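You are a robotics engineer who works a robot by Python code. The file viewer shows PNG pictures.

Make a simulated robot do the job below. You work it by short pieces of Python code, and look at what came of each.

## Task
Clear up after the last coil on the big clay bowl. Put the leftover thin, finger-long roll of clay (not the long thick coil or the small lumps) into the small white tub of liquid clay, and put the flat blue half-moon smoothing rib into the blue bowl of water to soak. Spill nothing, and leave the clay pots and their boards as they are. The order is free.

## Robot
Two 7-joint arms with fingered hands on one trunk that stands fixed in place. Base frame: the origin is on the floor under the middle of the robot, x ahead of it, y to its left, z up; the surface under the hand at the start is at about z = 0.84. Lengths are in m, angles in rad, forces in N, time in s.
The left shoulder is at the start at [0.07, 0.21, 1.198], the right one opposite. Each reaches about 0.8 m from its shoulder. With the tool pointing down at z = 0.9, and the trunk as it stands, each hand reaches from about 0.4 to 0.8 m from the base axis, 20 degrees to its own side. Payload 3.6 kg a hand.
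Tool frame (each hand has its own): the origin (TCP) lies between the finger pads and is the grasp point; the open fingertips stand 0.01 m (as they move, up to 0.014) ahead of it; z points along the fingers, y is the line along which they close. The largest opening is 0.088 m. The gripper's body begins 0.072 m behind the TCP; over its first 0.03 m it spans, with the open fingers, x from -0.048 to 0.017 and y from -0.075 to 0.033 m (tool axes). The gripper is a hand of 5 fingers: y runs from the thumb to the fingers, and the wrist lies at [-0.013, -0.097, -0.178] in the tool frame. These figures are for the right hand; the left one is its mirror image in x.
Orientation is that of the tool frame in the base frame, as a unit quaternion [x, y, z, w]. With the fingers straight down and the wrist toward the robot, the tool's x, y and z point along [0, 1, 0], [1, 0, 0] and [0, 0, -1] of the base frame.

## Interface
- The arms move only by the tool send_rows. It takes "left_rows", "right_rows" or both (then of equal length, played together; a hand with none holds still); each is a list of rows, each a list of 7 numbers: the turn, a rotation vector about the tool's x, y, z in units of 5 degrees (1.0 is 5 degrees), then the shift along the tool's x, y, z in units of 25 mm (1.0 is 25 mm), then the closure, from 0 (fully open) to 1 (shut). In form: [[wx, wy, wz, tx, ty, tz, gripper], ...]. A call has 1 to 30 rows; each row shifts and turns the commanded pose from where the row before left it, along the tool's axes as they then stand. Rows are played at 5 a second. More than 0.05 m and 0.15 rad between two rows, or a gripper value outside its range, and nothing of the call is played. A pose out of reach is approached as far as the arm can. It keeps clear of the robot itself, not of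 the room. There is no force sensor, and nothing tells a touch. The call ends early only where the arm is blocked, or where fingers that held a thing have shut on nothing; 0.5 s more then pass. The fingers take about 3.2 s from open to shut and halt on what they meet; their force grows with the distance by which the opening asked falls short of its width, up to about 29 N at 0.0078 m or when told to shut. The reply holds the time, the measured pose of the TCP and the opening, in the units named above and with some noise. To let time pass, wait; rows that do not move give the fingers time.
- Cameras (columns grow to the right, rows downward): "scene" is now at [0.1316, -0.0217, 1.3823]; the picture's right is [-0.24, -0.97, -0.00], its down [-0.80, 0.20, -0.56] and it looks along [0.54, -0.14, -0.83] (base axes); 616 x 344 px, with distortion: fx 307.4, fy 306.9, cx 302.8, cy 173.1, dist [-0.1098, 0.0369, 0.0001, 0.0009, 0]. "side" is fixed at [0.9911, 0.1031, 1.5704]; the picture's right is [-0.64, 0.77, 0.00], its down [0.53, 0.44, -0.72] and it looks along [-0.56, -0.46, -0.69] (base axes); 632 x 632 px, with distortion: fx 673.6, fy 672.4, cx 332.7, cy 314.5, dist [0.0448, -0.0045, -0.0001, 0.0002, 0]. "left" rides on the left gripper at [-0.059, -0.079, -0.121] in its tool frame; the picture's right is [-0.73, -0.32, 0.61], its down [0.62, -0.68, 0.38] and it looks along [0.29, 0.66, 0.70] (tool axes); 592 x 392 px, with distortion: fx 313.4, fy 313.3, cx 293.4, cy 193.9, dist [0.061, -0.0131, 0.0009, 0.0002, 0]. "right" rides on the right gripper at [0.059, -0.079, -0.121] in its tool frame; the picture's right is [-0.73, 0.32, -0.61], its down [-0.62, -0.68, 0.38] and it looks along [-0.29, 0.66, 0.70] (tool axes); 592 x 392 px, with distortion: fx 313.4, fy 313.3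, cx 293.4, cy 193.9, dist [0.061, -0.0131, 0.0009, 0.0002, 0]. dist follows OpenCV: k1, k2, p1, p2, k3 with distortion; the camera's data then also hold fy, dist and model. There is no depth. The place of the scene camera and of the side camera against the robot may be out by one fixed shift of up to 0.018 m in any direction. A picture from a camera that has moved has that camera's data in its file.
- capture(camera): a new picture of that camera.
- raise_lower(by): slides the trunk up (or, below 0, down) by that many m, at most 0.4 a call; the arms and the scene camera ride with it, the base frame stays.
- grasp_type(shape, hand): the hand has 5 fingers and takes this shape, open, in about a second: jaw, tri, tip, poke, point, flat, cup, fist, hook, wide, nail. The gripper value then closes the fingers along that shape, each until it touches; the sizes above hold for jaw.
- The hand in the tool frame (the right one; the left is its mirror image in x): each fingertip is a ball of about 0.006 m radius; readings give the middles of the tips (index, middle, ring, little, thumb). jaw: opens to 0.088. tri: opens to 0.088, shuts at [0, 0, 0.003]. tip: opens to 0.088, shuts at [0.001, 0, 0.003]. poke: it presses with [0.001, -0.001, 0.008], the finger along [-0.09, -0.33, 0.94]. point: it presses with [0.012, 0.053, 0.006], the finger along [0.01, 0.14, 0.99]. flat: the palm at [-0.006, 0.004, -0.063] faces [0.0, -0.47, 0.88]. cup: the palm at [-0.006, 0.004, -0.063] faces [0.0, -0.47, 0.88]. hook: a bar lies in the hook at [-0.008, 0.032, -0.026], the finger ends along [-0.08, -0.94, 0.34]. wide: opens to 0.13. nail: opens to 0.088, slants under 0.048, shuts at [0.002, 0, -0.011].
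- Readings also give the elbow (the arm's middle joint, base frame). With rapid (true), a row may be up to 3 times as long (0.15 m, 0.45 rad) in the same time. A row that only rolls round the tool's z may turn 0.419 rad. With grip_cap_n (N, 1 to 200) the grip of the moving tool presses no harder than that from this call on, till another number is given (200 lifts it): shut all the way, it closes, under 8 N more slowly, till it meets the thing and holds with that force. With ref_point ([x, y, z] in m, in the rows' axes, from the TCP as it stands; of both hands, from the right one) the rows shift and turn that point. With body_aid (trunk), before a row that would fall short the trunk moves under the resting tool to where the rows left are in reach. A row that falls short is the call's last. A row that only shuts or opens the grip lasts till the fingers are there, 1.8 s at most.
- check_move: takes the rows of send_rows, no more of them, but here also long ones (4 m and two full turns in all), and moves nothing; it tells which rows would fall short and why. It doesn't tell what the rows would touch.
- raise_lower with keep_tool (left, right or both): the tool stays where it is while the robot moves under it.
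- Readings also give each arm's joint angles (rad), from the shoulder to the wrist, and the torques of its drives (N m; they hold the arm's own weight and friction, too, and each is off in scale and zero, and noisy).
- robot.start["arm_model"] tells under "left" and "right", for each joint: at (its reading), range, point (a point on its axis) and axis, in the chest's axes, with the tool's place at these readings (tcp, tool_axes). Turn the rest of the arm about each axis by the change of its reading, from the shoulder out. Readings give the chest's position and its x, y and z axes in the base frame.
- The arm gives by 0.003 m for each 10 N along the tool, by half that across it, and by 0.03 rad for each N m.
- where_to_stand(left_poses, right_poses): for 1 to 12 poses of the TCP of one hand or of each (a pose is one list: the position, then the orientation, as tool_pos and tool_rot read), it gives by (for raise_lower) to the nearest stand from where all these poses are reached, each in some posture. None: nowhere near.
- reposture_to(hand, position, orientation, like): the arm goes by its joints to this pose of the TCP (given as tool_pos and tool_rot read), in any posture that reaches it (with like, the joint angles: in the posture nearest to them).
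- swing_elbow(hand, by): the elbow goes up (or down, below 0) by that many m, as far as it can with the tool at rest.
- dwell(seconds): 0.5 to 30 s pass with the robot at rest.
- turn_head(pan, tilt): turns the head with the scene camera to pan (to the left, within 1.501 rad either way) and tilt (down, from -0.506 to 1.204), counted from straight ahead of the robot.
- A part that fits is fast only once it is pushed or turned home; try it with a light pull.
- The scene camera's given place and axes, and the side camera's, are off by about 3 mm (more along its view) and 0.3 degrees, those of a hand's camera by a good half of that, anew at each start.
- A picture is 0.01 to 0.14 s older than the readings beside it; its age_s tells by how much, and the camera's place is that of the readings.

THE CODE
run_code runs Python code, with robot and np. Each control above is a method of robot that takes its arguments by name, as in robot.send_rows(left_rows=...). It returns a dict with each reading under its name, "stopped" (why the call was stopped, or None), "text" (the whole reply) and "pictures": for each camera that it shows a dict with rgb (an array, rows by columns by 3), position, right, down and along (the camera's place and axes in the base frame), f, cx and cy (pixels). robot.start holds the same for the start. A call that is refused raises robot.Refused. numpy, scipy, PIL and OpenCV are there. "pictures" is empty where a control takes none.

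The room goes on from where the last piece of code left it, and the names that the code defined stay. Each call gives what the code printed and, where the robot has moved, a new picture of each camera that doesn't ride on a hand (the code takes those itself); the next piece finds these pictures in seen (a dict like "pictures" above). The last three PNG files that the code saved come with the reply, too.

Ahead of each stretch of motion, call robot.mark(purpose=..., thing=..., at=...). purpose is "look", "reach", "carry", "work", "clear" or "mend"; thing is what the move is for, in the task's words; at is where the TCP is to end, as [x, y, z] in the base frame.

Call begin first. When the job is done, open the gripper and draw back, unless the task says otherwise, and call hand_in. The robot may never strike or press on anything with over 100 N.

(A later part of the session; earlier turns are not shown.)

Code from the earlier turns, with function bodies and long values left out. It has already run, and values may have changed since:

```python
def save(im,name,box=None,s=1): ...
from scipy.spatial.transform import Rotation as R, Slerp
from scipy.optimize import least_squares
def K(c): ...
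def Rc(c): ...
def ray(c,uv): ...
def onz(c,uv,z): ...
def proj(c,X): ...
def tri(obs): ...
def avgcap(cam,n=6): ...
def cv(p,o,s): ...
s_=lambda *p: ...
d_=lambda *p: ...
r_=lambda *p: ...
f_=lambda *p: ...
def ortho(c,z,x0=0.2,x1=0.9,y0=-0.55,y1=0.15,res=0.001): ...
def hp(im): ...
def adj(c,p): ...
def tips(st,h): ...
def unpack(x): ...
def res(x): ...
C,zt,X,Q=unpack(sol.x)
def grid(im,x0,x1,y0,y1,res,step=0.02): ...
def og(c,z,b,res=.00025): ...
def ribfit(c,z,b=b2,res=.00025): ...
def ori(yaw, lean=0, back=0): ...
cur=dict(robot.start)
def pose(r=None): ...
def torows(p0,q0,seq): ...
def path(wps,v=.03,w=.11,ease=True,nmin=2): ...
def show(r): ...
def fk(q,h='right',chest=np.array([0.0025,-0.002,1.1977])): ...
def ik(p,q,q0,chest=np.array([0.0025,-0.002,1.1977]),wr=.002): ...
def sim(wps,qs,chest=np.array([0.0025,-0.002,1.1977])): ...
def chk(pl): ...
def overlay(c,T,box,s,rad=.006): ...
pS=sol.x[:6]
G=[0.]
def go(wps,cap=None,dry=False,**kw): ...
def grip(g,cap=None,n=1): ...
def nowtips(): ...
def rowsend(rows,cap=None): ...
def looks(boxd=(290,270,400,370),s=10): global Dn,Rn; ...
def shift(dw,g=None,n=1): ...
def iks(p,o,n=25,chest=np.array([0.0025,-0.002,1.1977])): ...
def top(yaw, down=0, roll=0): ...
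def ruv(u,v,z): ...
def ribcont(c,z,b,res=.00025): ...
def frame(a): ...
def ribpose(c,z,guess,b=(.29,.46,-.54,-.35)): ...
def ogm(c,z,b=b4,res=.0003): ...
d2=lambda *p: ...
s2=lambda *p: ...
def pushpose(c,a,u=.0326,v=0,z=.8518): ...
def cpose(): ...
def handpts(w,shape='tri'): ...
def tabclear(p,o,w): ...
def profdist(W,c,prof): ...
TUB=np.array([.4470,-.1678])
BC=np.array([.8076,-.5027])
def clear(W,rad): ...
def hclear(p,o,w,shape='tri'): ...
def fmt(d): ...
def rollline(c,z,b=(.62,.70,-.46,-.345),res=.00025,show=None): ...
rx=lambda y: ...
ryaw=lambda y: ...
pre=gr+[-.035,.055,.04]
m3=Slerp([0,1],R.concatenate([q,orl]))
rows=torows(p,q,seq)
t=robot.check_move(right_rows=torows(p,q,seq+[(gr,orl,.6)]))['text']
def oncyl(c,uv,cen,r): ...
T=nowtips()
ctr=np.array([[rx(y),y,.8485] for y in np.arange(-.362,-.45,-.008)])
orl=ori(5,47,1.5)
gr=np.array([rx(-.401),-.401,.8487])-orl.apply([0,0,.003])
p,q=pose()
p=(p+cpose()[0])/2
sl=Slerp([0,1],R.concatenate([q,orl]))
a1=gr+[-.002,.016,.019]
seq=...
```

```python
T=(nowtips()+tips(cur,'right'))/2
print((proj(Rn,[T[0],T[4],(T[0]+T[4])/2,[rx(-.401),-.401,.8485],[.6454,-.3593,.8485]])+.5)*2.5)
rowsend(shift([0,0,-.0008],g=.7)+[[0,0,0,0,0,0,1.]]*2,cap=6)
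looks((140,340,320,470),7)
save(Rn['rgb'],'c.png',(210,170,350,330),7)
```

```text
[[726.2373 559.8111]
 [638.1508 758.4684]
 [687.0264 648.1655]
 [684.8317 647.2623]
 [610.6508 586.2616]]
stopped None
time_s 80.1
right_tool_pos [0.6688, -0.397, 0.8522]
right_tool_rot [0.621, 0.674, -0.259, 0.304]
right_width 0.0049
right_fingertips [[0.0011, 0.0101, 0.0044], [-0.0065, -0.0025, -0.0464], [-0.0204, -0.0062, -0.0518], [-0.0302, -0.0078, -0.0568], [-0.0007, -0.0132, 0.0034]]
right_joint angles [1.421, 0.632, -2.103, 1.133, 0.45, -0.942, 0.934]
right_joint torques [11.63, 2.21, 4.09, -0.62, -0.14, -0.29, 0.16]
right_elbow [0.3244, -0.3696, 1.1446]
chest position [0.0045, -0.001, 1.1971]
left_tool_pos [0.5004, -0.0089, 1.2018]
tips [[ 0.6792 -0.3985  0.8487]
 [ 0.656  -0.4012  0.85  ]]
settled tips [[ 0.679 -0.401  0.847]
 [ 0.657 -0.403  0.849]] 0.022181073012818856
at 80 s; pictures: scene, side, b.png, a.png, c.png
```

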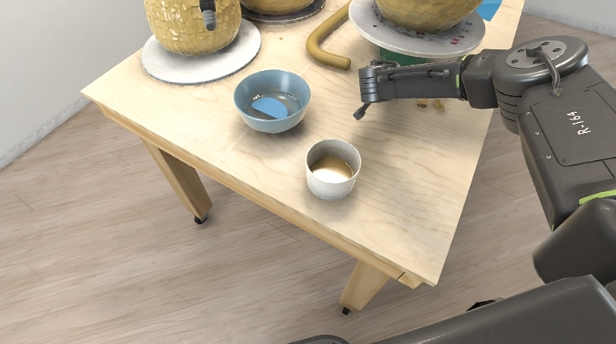

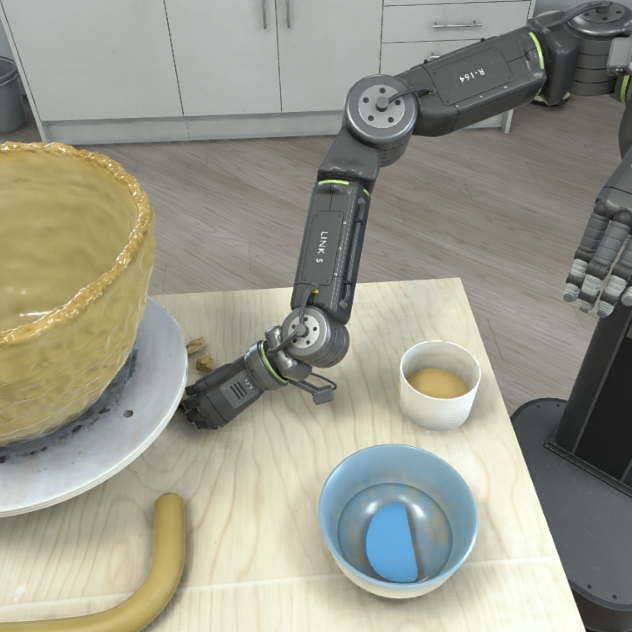

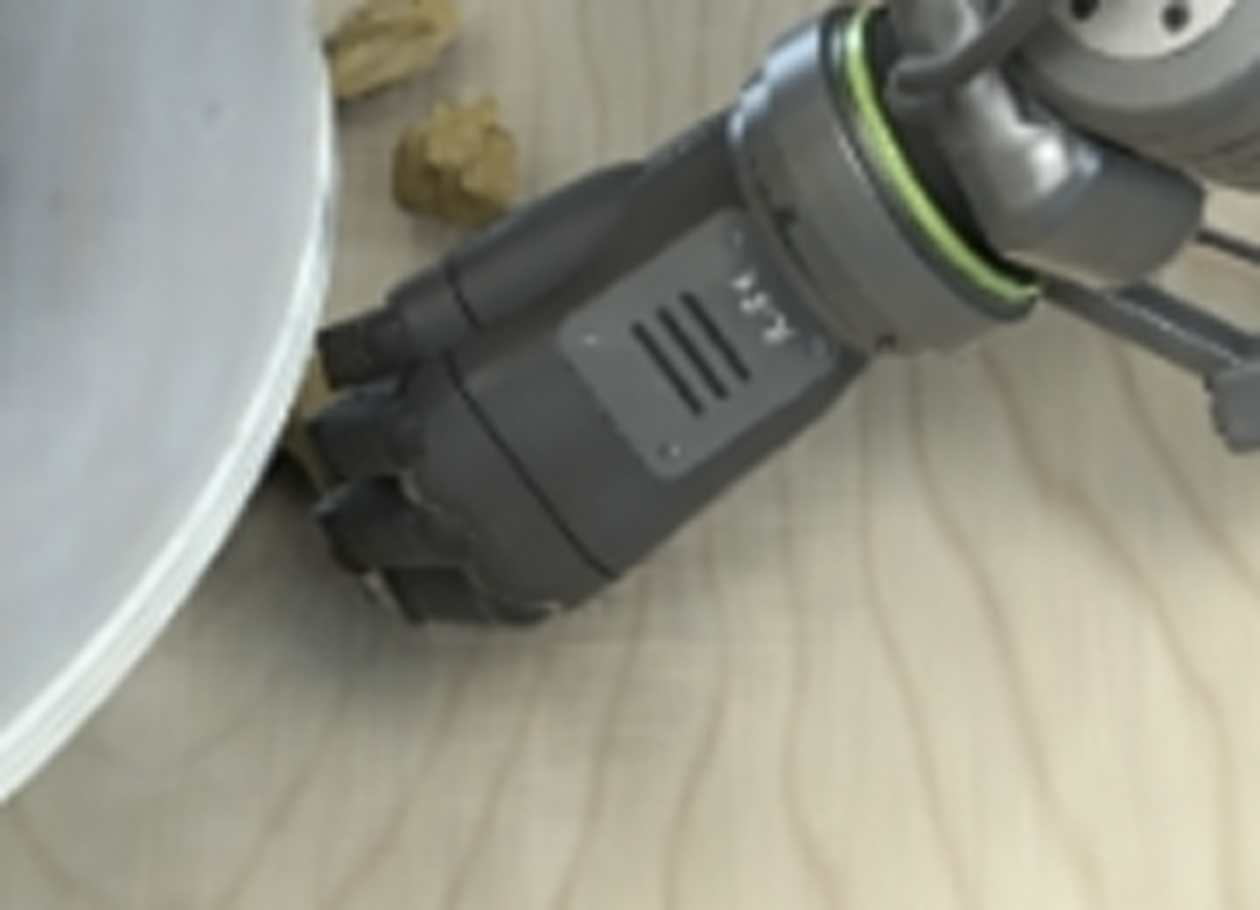

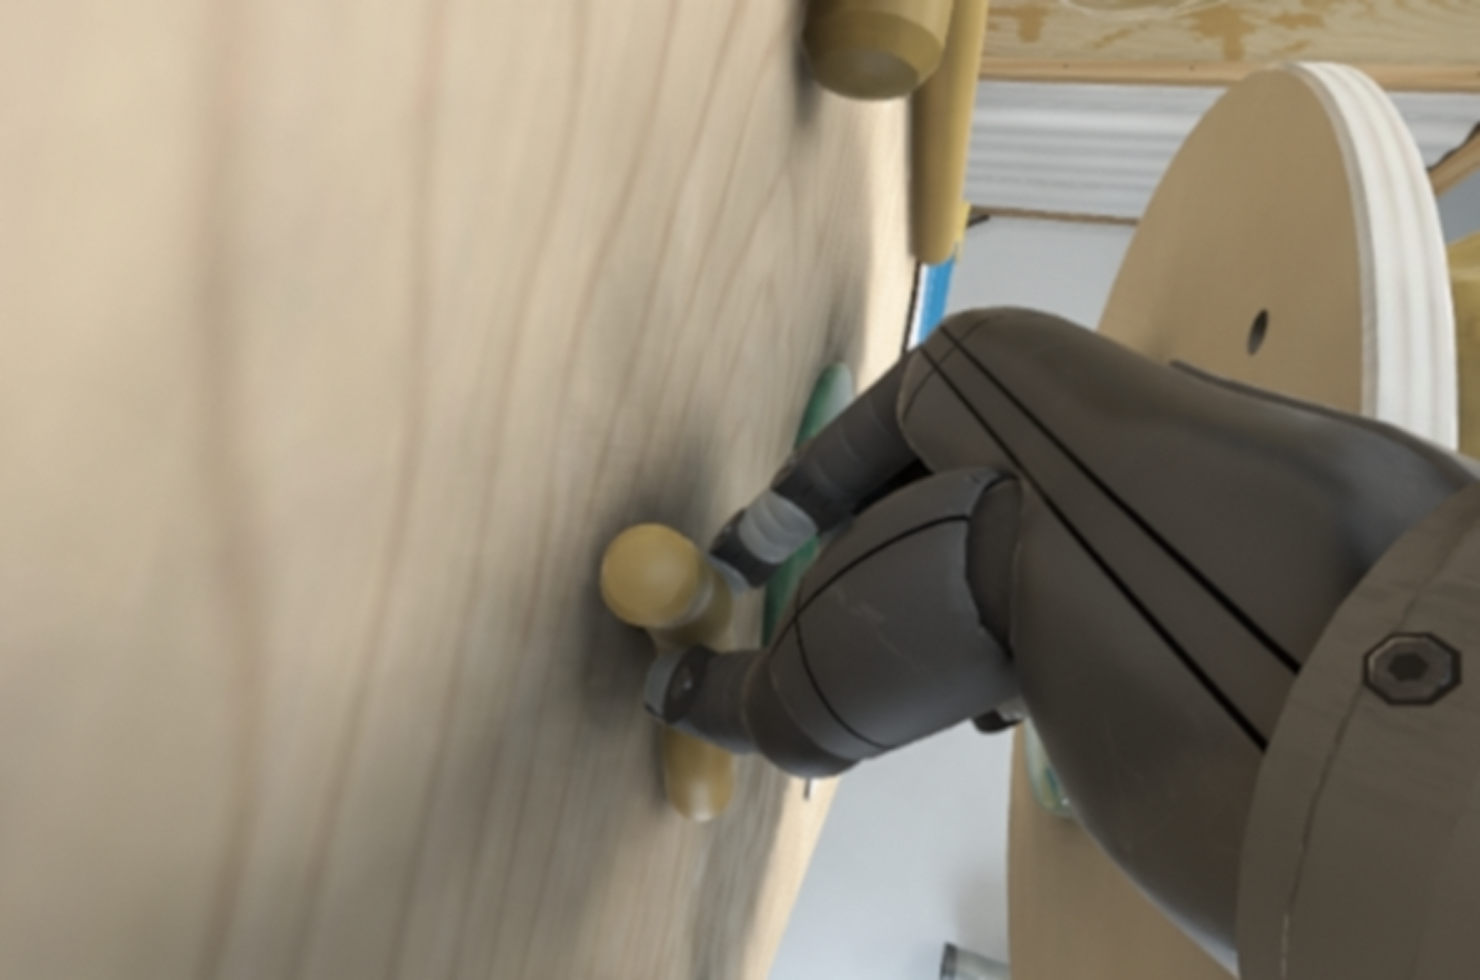

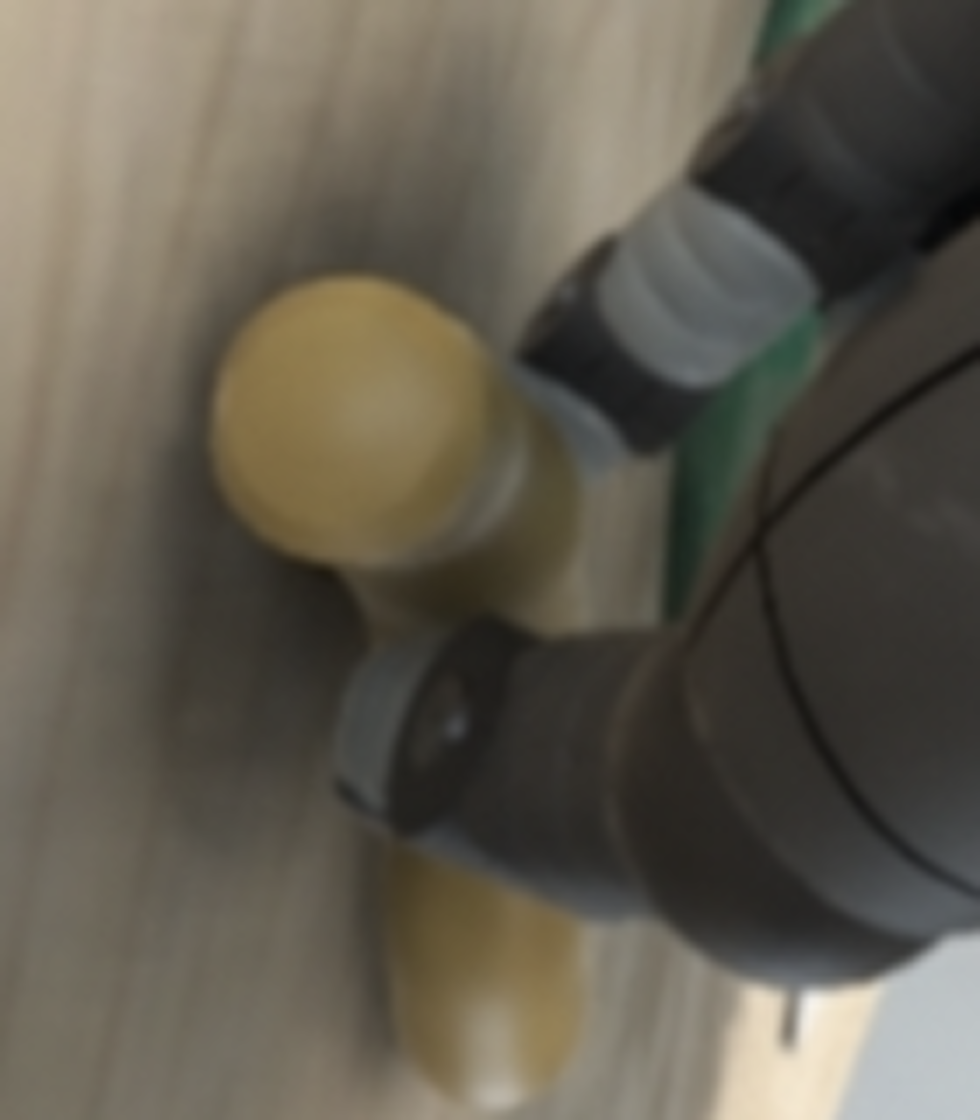

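```python
robot.mark(purpose='carry',thing='leftover thin roll of clay',at=[.449,-.163,.90])
p,q=pose();p=(p+cpose()[0])/2;prl,qrl=p.copy(),q
seq=[(p+d,q,1.) for d in ([-.001,.001,.003],[-.005,.004,.007],[-.014,.010,.012],[-.027,.018,.018],[-.040,.025,.025],[-.047,.029,.03])]
print([fmt({k:v for k,v in hclear(a,o,.012,'tip').items() if k!='table'}) for a,o,_ in seq])
rowsend(torows(p,q,seq))
looks((150,320,330,450),7)
Sn=adj(avgcap('scene',4),pS);save(Sn['rgb'],'c.png',(320,30,480,150),7)
```

```text
['board 13', 'board 13', 'board 18', 'board 29', 'board 34', 'tub 32']
stopped None
time_s 81.8
right_tool_pos [0.6211, -0.369, 0.8797]
right_tool_rot [0.622, 0.674, -0.258, 0.304]
right_width 0.0043
right_fingertips [[0.0014, 0.0099, 0.0048], [-0.0066, -0.0014, -0.0498], [-0.0208, -0.0036, -0.0556], [-0.0319, -0.0052, -0.0593], [-0.0007, -0.0132, 0.0034]]
right_joint angles [1.503, 0.759, -2.093, 1.496, 0.401, -1.166, 0.979]
right_joint torques [11.87, 1.34, 5.73, -0.47, -0.53, -0.43, 0.14]
right_elbow [0.3105, -0.4011, 1.1677]
chest position [0.0043, -0.0012, 1.1971]
left_tool_pos [0.5003, -0.0091, 1.2018]
tips [[ 0.6313 -0.3706  0.8757]
 [ 0.6083 -0.3732  0.8775]]
settled tips [[ 0.631 -0.371  0.877]
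 [ 0.61  -0.373  0.879]] 0.021189620100417108
at 82 s; pictures: scene, side, b.png, a.png, c.png
```

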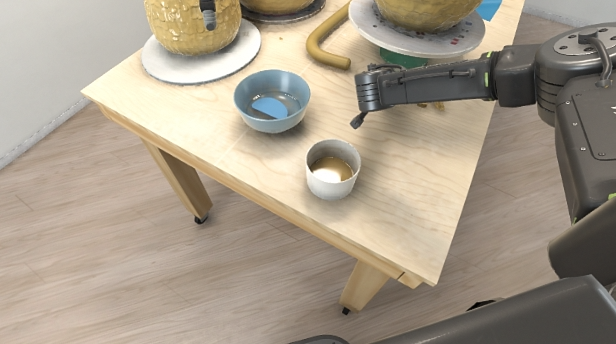

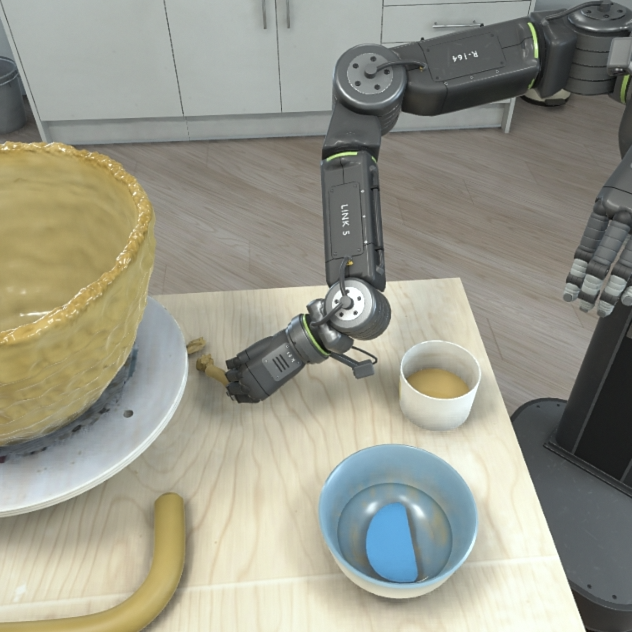

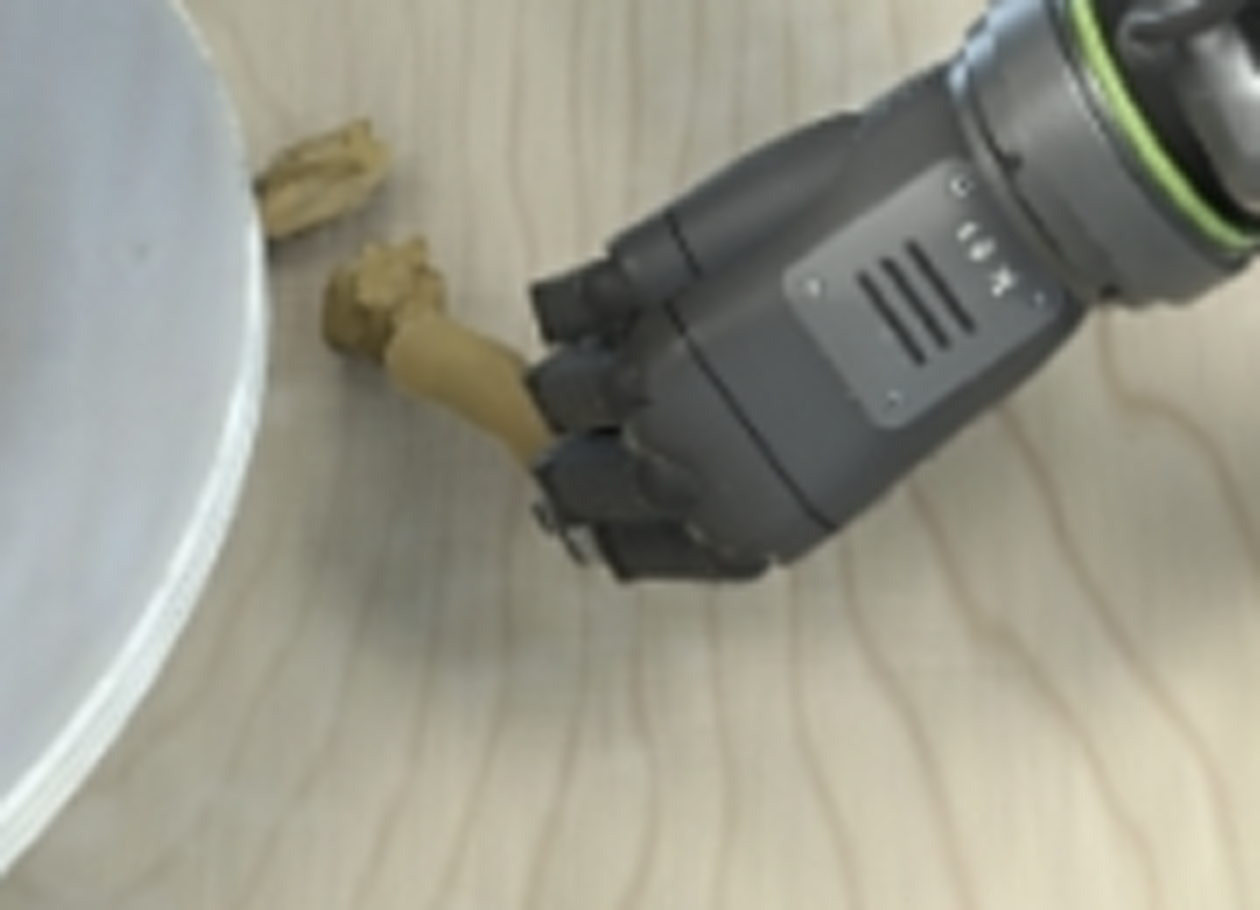

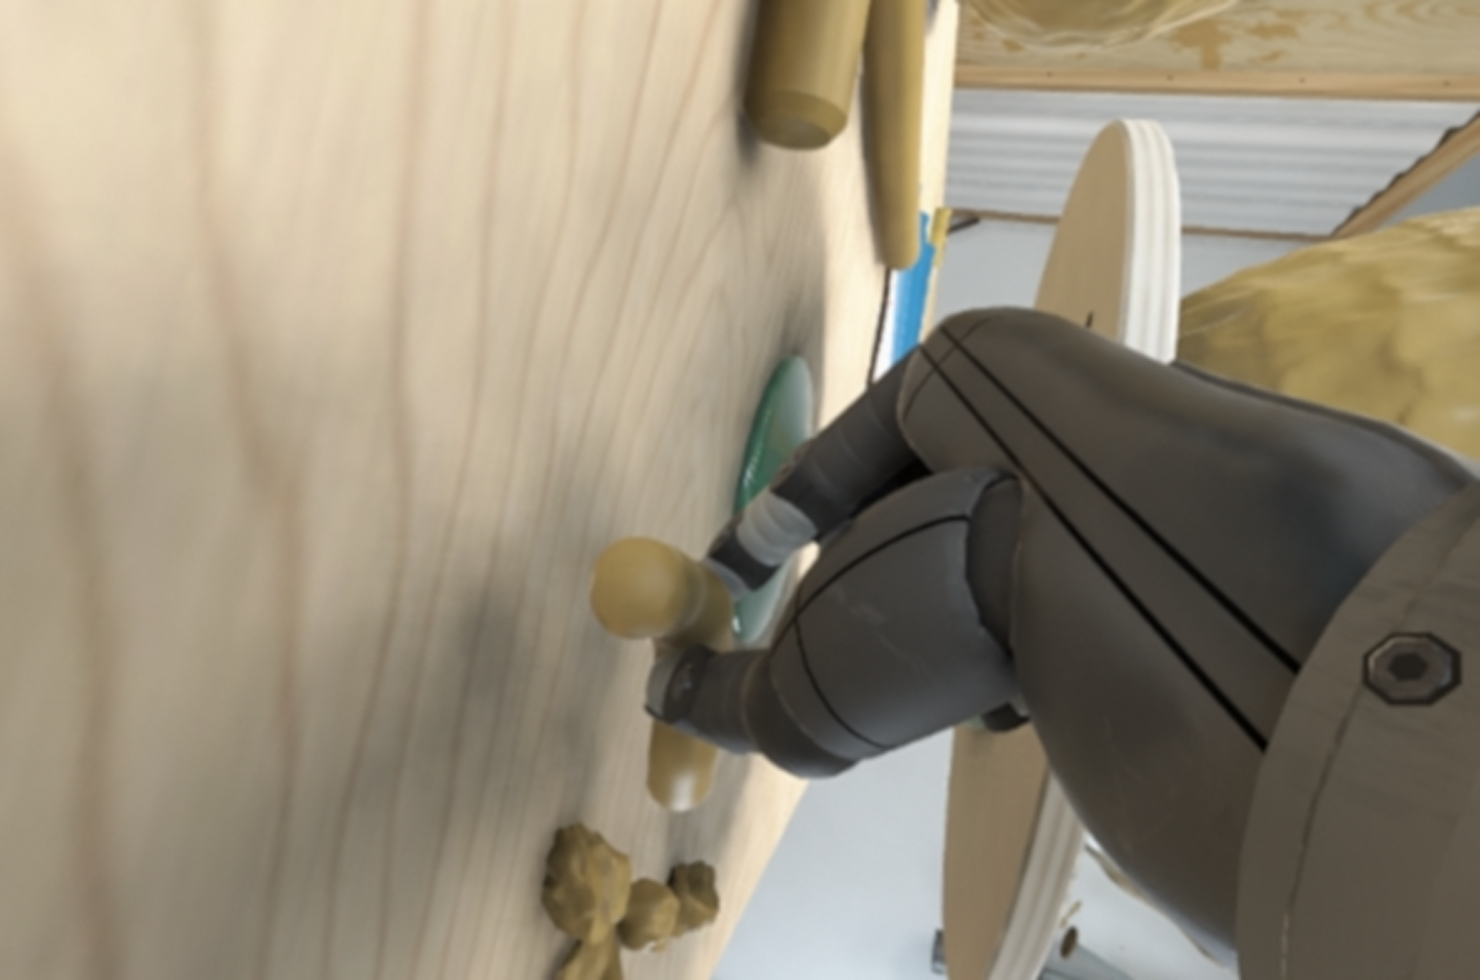

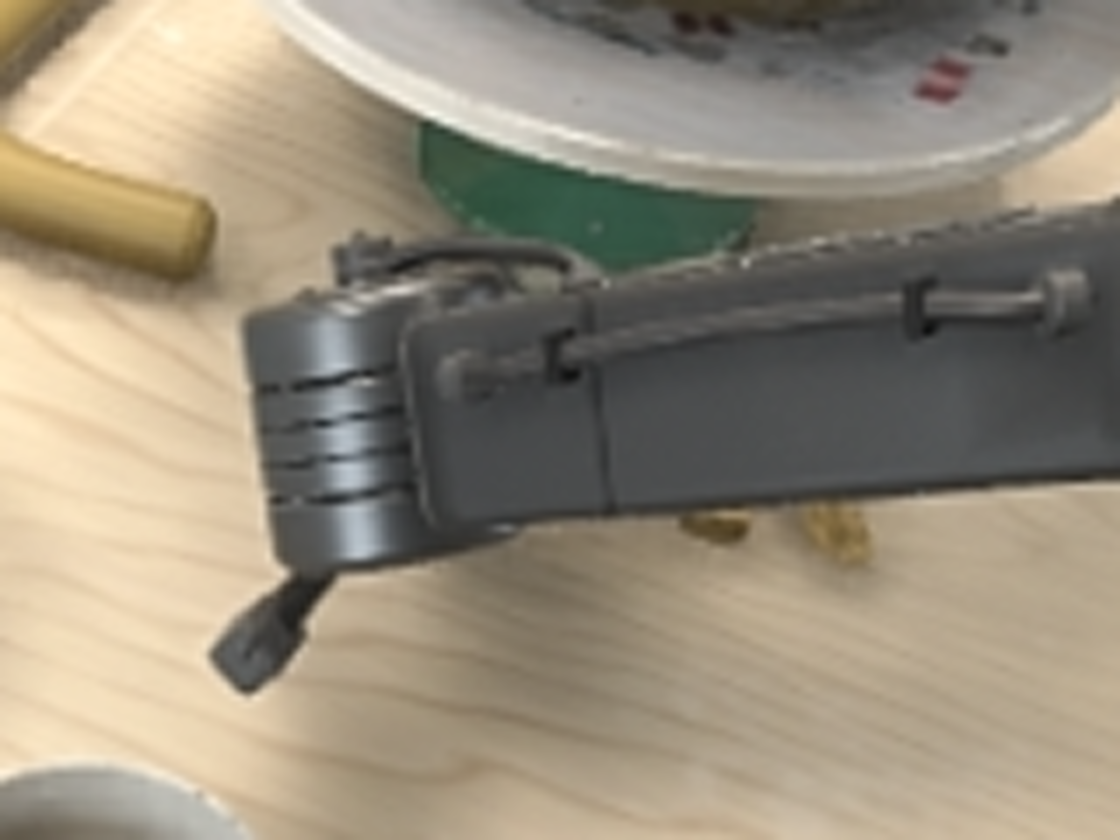

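```python
ctr=np.array([[rx(y),y,.8495-2*(y+.401)**2] for y in np.linspace(-.363,-.447,12)])
ROLL=qrl.inv().apply(ctr-np.array([.6688,-.3983,.8508]));print(ROLL[[0,5,-1]])
from scipy.optimize import minimize
def score(pp,o): return min(hclear(pp,o,.026,'tip')['tub'],(.047-.0078-np.linalg.norm((pp+o.apply(ROLL))[:,:2]-TUB,axis=1)).min())
for L in (-10,-5,0,6):
    o=ori(5,L,0);z=.8445+.0078+.003-o.apply(ROLL)[:,2].min()
    for dz in (0,.008):
        s=minimize(lambda x:-score(np.r_[TUB+x*.01,z+dz],o),[.3,.3],method='Nelder-Mead');print(L,round(z+dz,4),s.x*.01,round(-s.fun,4))
otb=ori(5,-3,0);p,q=pose();p=(p+cpose()[0])/2;m4=Slerp([0,1],R.concatenate([q,otb]))
above=np.r_[TUB+[.006,.005],.962]
seq=path([(p,q,1),([.575,-.325,.925],m4(.25),1),([.50,-.235,.985],m4(.75),1),(np.r_[above[:2]+[.008,-.012],.985],m4(.98),1),(above,otb,1)],v=.028,w=.1)
print([(fmt(hclear(a,o,.012,'tip')),fmt(clear(a+o.apply(ROLL),.008))) for a,o,_ in seq])
rows=torows(p,q,seq);t=robot.check_move(right_rows=rows)['text'];print(len(rows),t)
if t.startswith('every') and min(clear(a+o.apply(ROLL),.008)['tub'] for a,o,_ in seq)>.008:
    rowsend(rows)
    looks((370,260,520,440),6)
    Sn=adj(avgcap('scene',4),pS);save(Sn['rgb'],'c.png',(270,90,410,215),8)
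```

```text
[[ 0.028  -0.0179 -0.0247]
 [-0.001  -0.0006  0.003 ]
 [-0.029  -0.0074  0.0389]]
-10 0.8987 [0.0034 0.0046] 0.0083
-10 0.9067 [ 0.0019 -0.0013] 0.0121
-5 0.8966 [-0.0001 -0.0011] 0.0086
-5 0.9046 [ 0.0028 -0.002 ] 0.0111
0 0.8942 [ 0.0026 -0.0012] 0.0085
0 0.9022 [ 0.0045 -0.0006] 0.0091
6 0.891 [0.0042 0.0002] 0.006
6 0.899 [0.0066 0.0008] 0.0066
[('tub 28', 'table 29'), ('tub 26', 'table 38'), ('tub 38', 'table 49'), ('tub 59', 'table 60'), ('tub 85', 'table 70'), ('tub 97', 'tub 78'), ('tub 88', 'tub 76'), ('tub 78', 'tub 79'), ('tub 69', 'tub 67'), ('tub 62', 'tub 44'), ('tub 63', 'tub 27'), ('tub 67', 'tub 28'), ('tub 57', 'tub 23'), ('tub 49', 'tub 21')]
14 every row is in reach
right fingertips at the last pose, as now bent (base frame): [[0.463, -0.16, 0.958], [0.453, -0.172, 1.011], [0.452, -0.186, 1.016], [0.452, -0.197, 1.02], [0.441, -0.164, 0.959]]
stopped None
time_s 85.2
right_tool_pos [0.4534, -0.162, 0.9641]
right_tool_rot [0.677, 0.736, 0.017, -0.019]
right_width 0.0043
right_fingertips [[0.001, 0.0084, 0.0047], [-0.0066, -0.0014, -0.0498], [-0.0208, -0.0036, -0.0556], [-0.0319, -0.0052, -0.0593], [-0.0007, -0.0132, 0.0034]]
right_joint angles [1.634, 1.023, -1.852, 2.321, 0.794, -1.173, 1.433]
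right_joint torques [7.71, -0.81, 5.86, 0.32, -0.53, 0.09, 0.18]
right_elbow [0.2537, -0.4583, 1.1994]
chest position [0.0033, -0.0008, 1.1973]
left_tool_pos [0.5003, -0.009, 1.2017]
tips [[ 0.4617 -0.1601  0.9595]
 [ 0.4403 -0.1636  0.9607]]
settled tips [[ 0.462 -0.161  0.958]
 [ 0.441 -0.164  0.959]] 0.02123676058159532
at 85 s; pictures: scene, side, b.png, a.png, c.png
```

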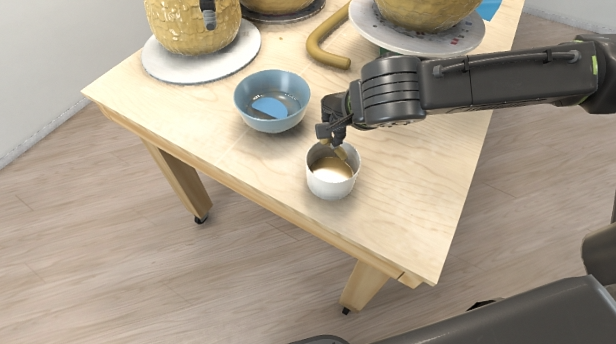

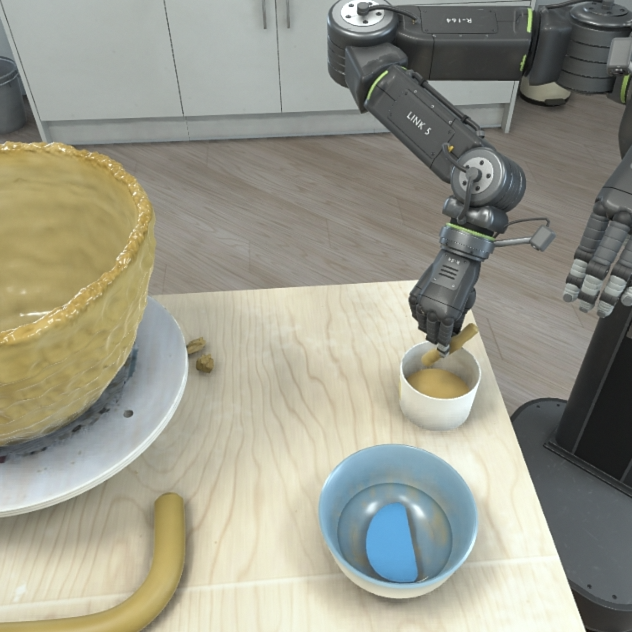

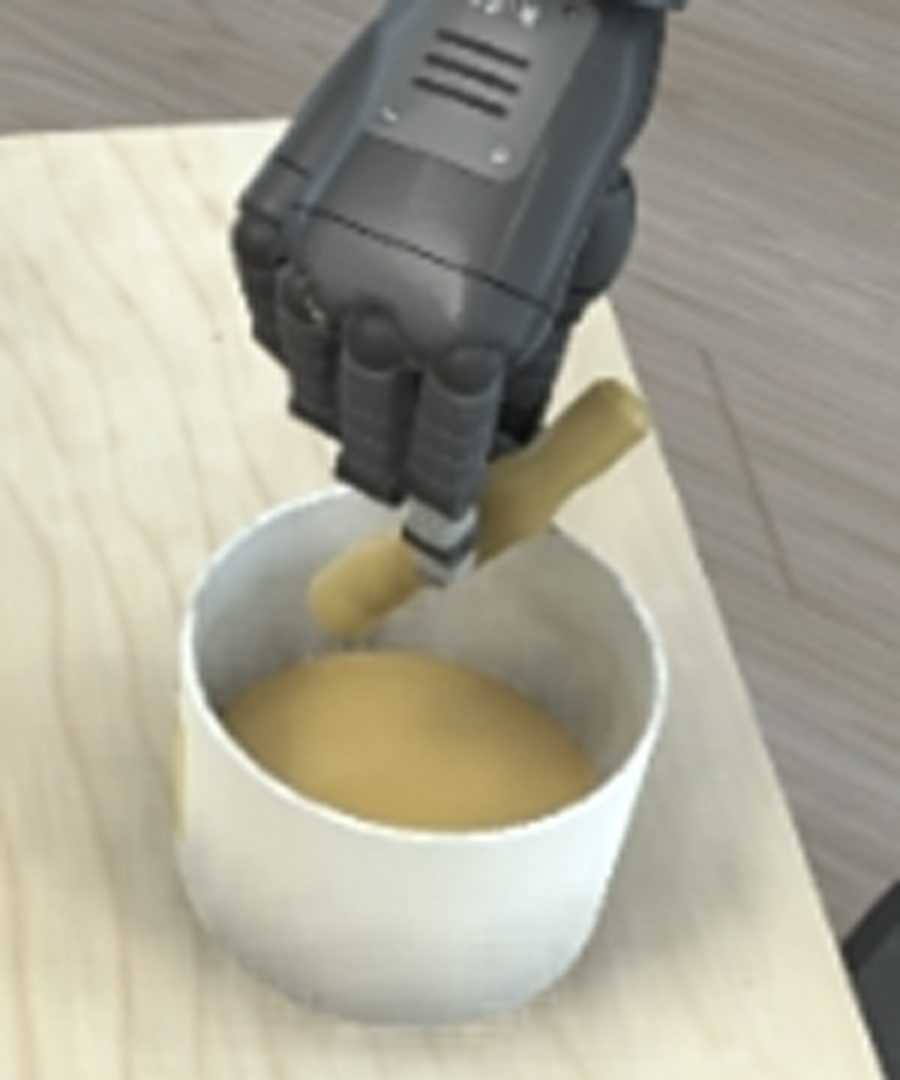

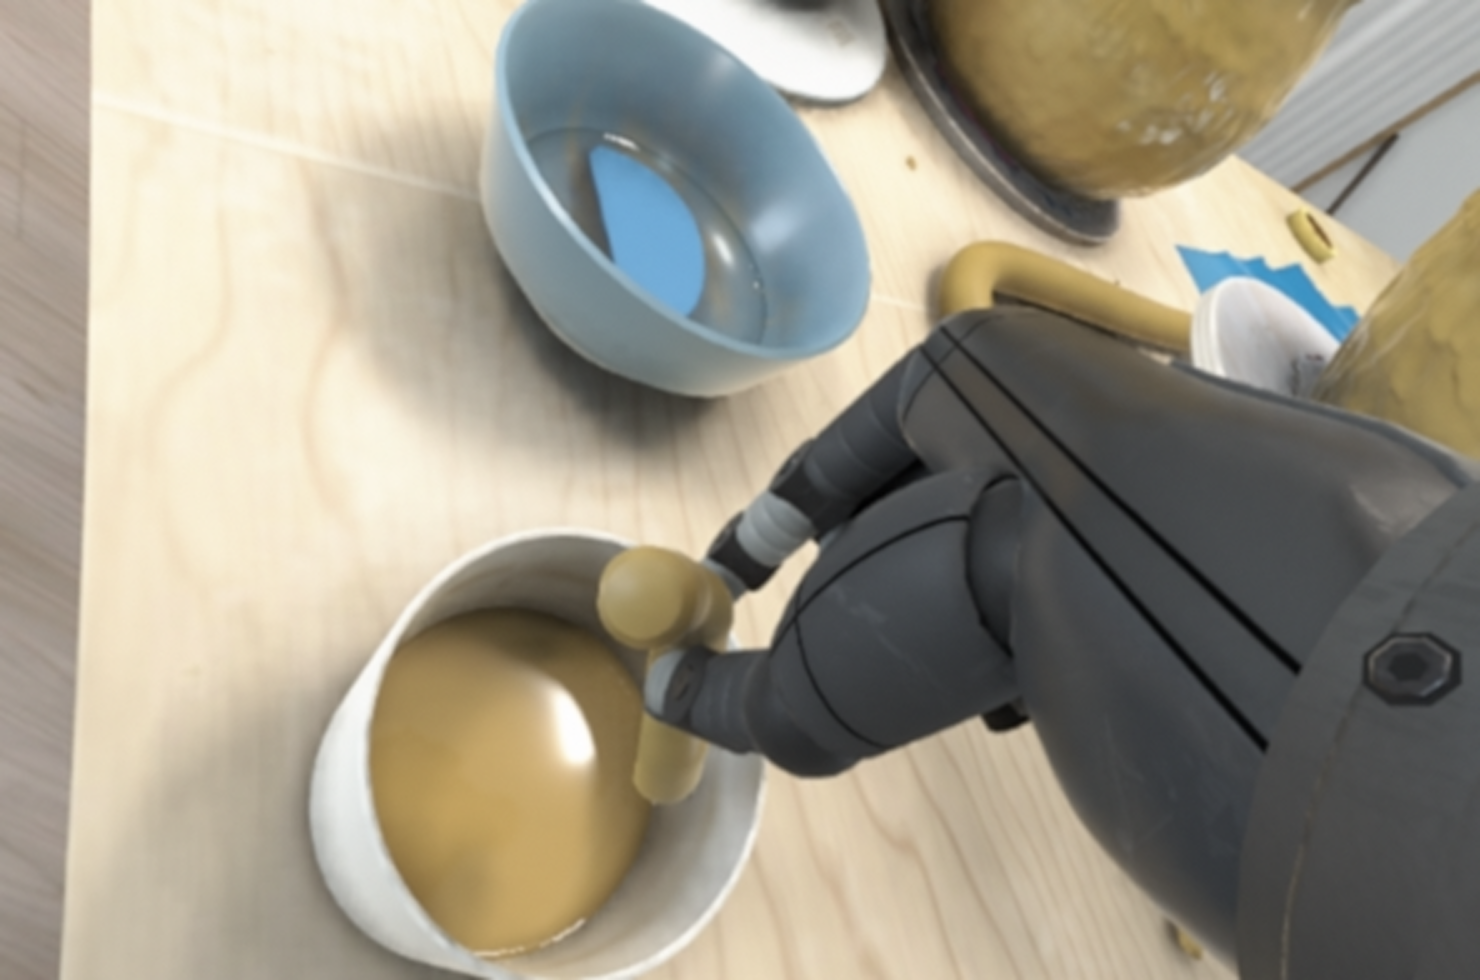

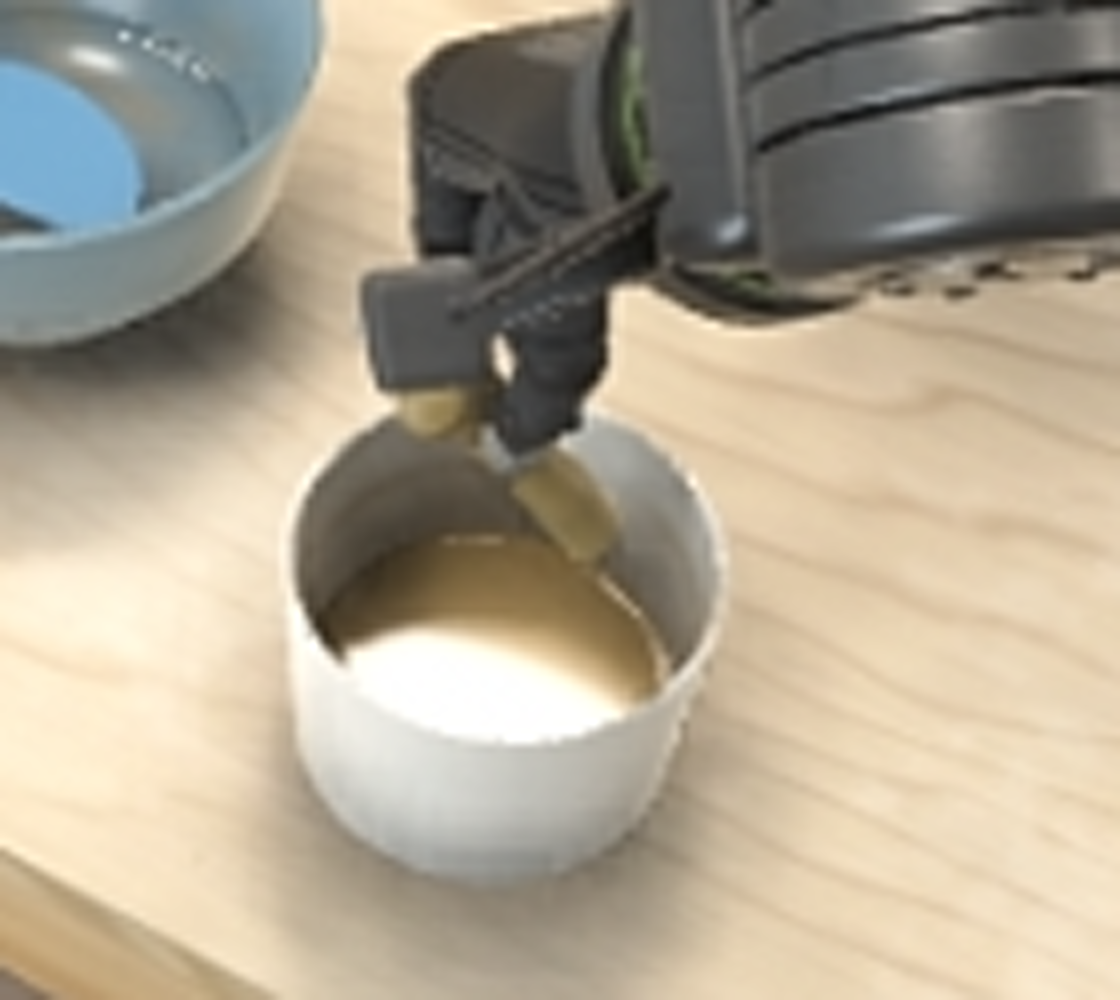

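```python
d3=lambda *p:cv(p,(370,260),6);s3=lambda *p:cv(p,(270,90),8)
Ae,e1=tri([(Dn,d3(613,415)),(Rn,f_(645,598)),(Sn,s3(435,408))]);Be,e2=tri([(Dn,d3(346,600)),(Rn,f_(665,775)),(Sn,s3(588,533))])
p,q=pose();p=(p+cpose()[0])/2
print(Ae,e1,Be,e2,q.inv().apply(np.array([Ae,Be])-p),np.linalg.norm(Ae-Be))
def circ_(c,pts,z):
    W=onz(c,pts,z)[:,:2];return least_squares(lambda x:np.linalg.norm(W-x[:2],axis=1)-x[2],[*TUB,.05]).x
print(circ_(Rn,[f_(*x) for x in [(560,531),(480,549),(410,610),(372,700),(372,810),(410,915),(480,970),(660,957),(730,880),(763,780)]],.912))
print(circ_(Dn,[d3(*x) for x in [(188,630),(215,560),(310,497),(600,565),(663,670),(610,775),(450,835),(300,795),(205,715)]],.912))
print(circ_(Sn,[s3(*x) for x in [(285,550),(330,455),(650,445),(724,570),(670,695),(520,745),(370,700)]],.912))
E2=q.inv().apply(np.array([Ae,Be])-p);ROLL2=np.vstack([np.linspace(E2[0],[0,-.002,.004],5),np.linspace([0,-.002,.004],E2[1],5)])
def sc(pp,o):
    W=pp+o.apply(ROLL2);rr=.047+(W[:,2]-.845)*.04
    return hclear(pp,o,.024,'tip')['tub'],(rr-.0078-np.linalg.norm(W[:,:2]-TUB,axis=1))[[0,-1]]
for L in (0,8,14,20):
    o=ori(5,L,0);z=.8445+.0078+.002-o.apply(ROLL2)[:,2].min()
    f=lambda x:(lambda h,r:-min(h-.002,r[0]-.001,r[1]))(*sc(np.r_[TUB+x*.01,z],o))
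    s=minimize(f,[.3,.3],method='Nelder-Mead');print(L,round(z,4),s.x*.01,sc(np.r_[TUB+s.x*.01,z],o))
```

```text
[ 0.4342 -0.1401  0.9916] [0.0012, 0.0025, 0.002] [ 0.4487 -0.1864  0.9163] [0.001, 0.0024, 0.0019] [[ 0.0249 -0.0176 -0.0273]
 [-0.0263 -0.007   0.0455]] 0.08960958943607258
[ 0.4506 -0.165   0.0506]
[ 0.4468 -0.1683  0.0505]
[ 0.4466 -0.1669  0.0511]
0 0.8998 [0.0009 0.0001] (np.float64(0.013243325362248216), array([0.0125, 0.0126]))
8 0.8957 [0.003  0.0015] (np.float64(0.010203961872916166), array([0.0092, 0.0082]))
14 0.8921 [0.0021 0.0022] (np.float64(0.006771713669694165), array([0.0058, 0.0048]))
20 0.8881 [0.0009 0.0028] (np.float64(0.0035772822626190717), array([0.0026, 0.0016]))
at 85 s; pictures: scene, side
```

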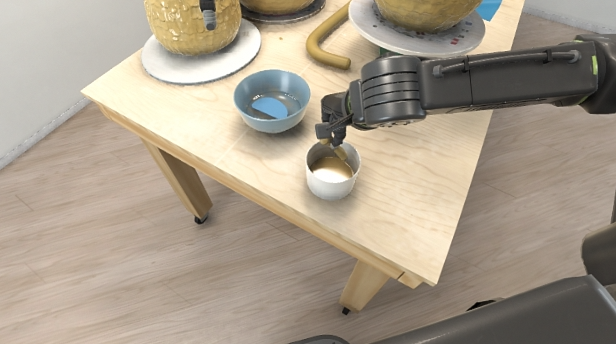

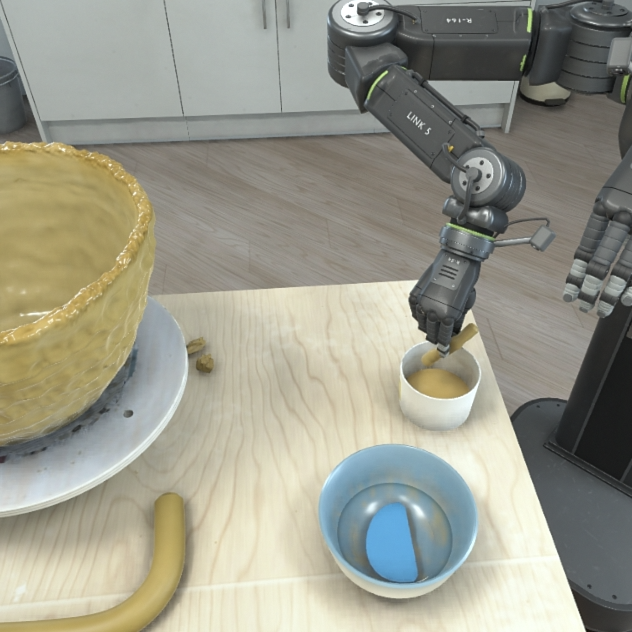

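```python
o=ori(5,10,0);tg=np.r_[TUB+[.0032,.0005],.8955];sl=Slerp([0,1],R.concatenate([q,o]))
seq=[(p+(tg-p)*s,sl(s),1.) for s in (.08,.24,.43,.62,.78,.9,.97,1)]
print([sc(a,b_) for a,b_,_ in seq])
rows=torows(p,q,seq);t=robot.check_move(right_rows=rows)['text'];print(t)
if t.startswith('every'):
    robot.mark(purpose='carry',thing='leftover thin roll of clay',at=tg.tolist())
    rowsend(rows)
    looks((370,260,520,440),6)
    Sn=adj(avgcap('scene',4),pS);save(Sn['rgb'],'c.png',(270,90,410,215),8)
```

```text
[(np.float64(0.042017629644516975), array([0.0141, 0.0219])), (np.float64(0.03345385253630917), array([0.0132, 0.0191])), (np.float64(0.025091600516056932), array([0.0122, 0.0157])), (np.float64(0.01931179549181512), array([0.0112, 0.0124])), (np.float64(0.012705830098119365), array([0.0104, 0.0096])), (np.float64(0.010595028531261465), array([0.0098, 0.0075])), (np.float64(0.010599105821422566), array([0.0095, 0.0064])), (np.float64(0.009802274471135184), array([0.0093, 0.0059]))]
every row is in reach
right fingertips at the last pose, as now bent (base frame): [[0.459, -0.167, 0.891], [0.449, -0.166, 0.944], [0.448, -0.179, 0.953], [0.448, -0.188, 0.958], [0.438, -0.17, 0.892]]
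stopped None
time_s 87.1
right_tool_pos [0.4517, -0.1688, 0.895]
right_tool_rot [0.673, 0.735, -0.059, 0.063]
right_width 0.0043
right_fingertips [[0.001, 0.0084, 0.0047], [-0.0066, -0.0014, -0.0498], [-0.0208, -0.0036, -0.0556], [-0.0319, -0.0052, -0.0593], [-0.0007, -0.0132, 0.0034]]
right_joint angles [1.503, 0.862, -1.969, 2.246, 0.553, -1.332, 1.494]
right_joint torques [8.51, 0.13, 5.4, 0.78, -0.45, -0.24, 0.13]
right_elbow [0.2882, -0.4282, 1.1727]
chest position [0.0024, -0.0007, 1.1997]
left_tool_pos [0.5004, -0.0088, 1.2017]
tips [[ 0.46   -0.1679  0.8902]
 [ 0.4387 -0.1712  0.8918]]
settled tips [[ 0.459 -0.167  0.891]
 [ 0.438 -0.17   0.892]] 0.02123676058159532
at 88 s; pictures: scene, side, b.png, a.png, c.png
```

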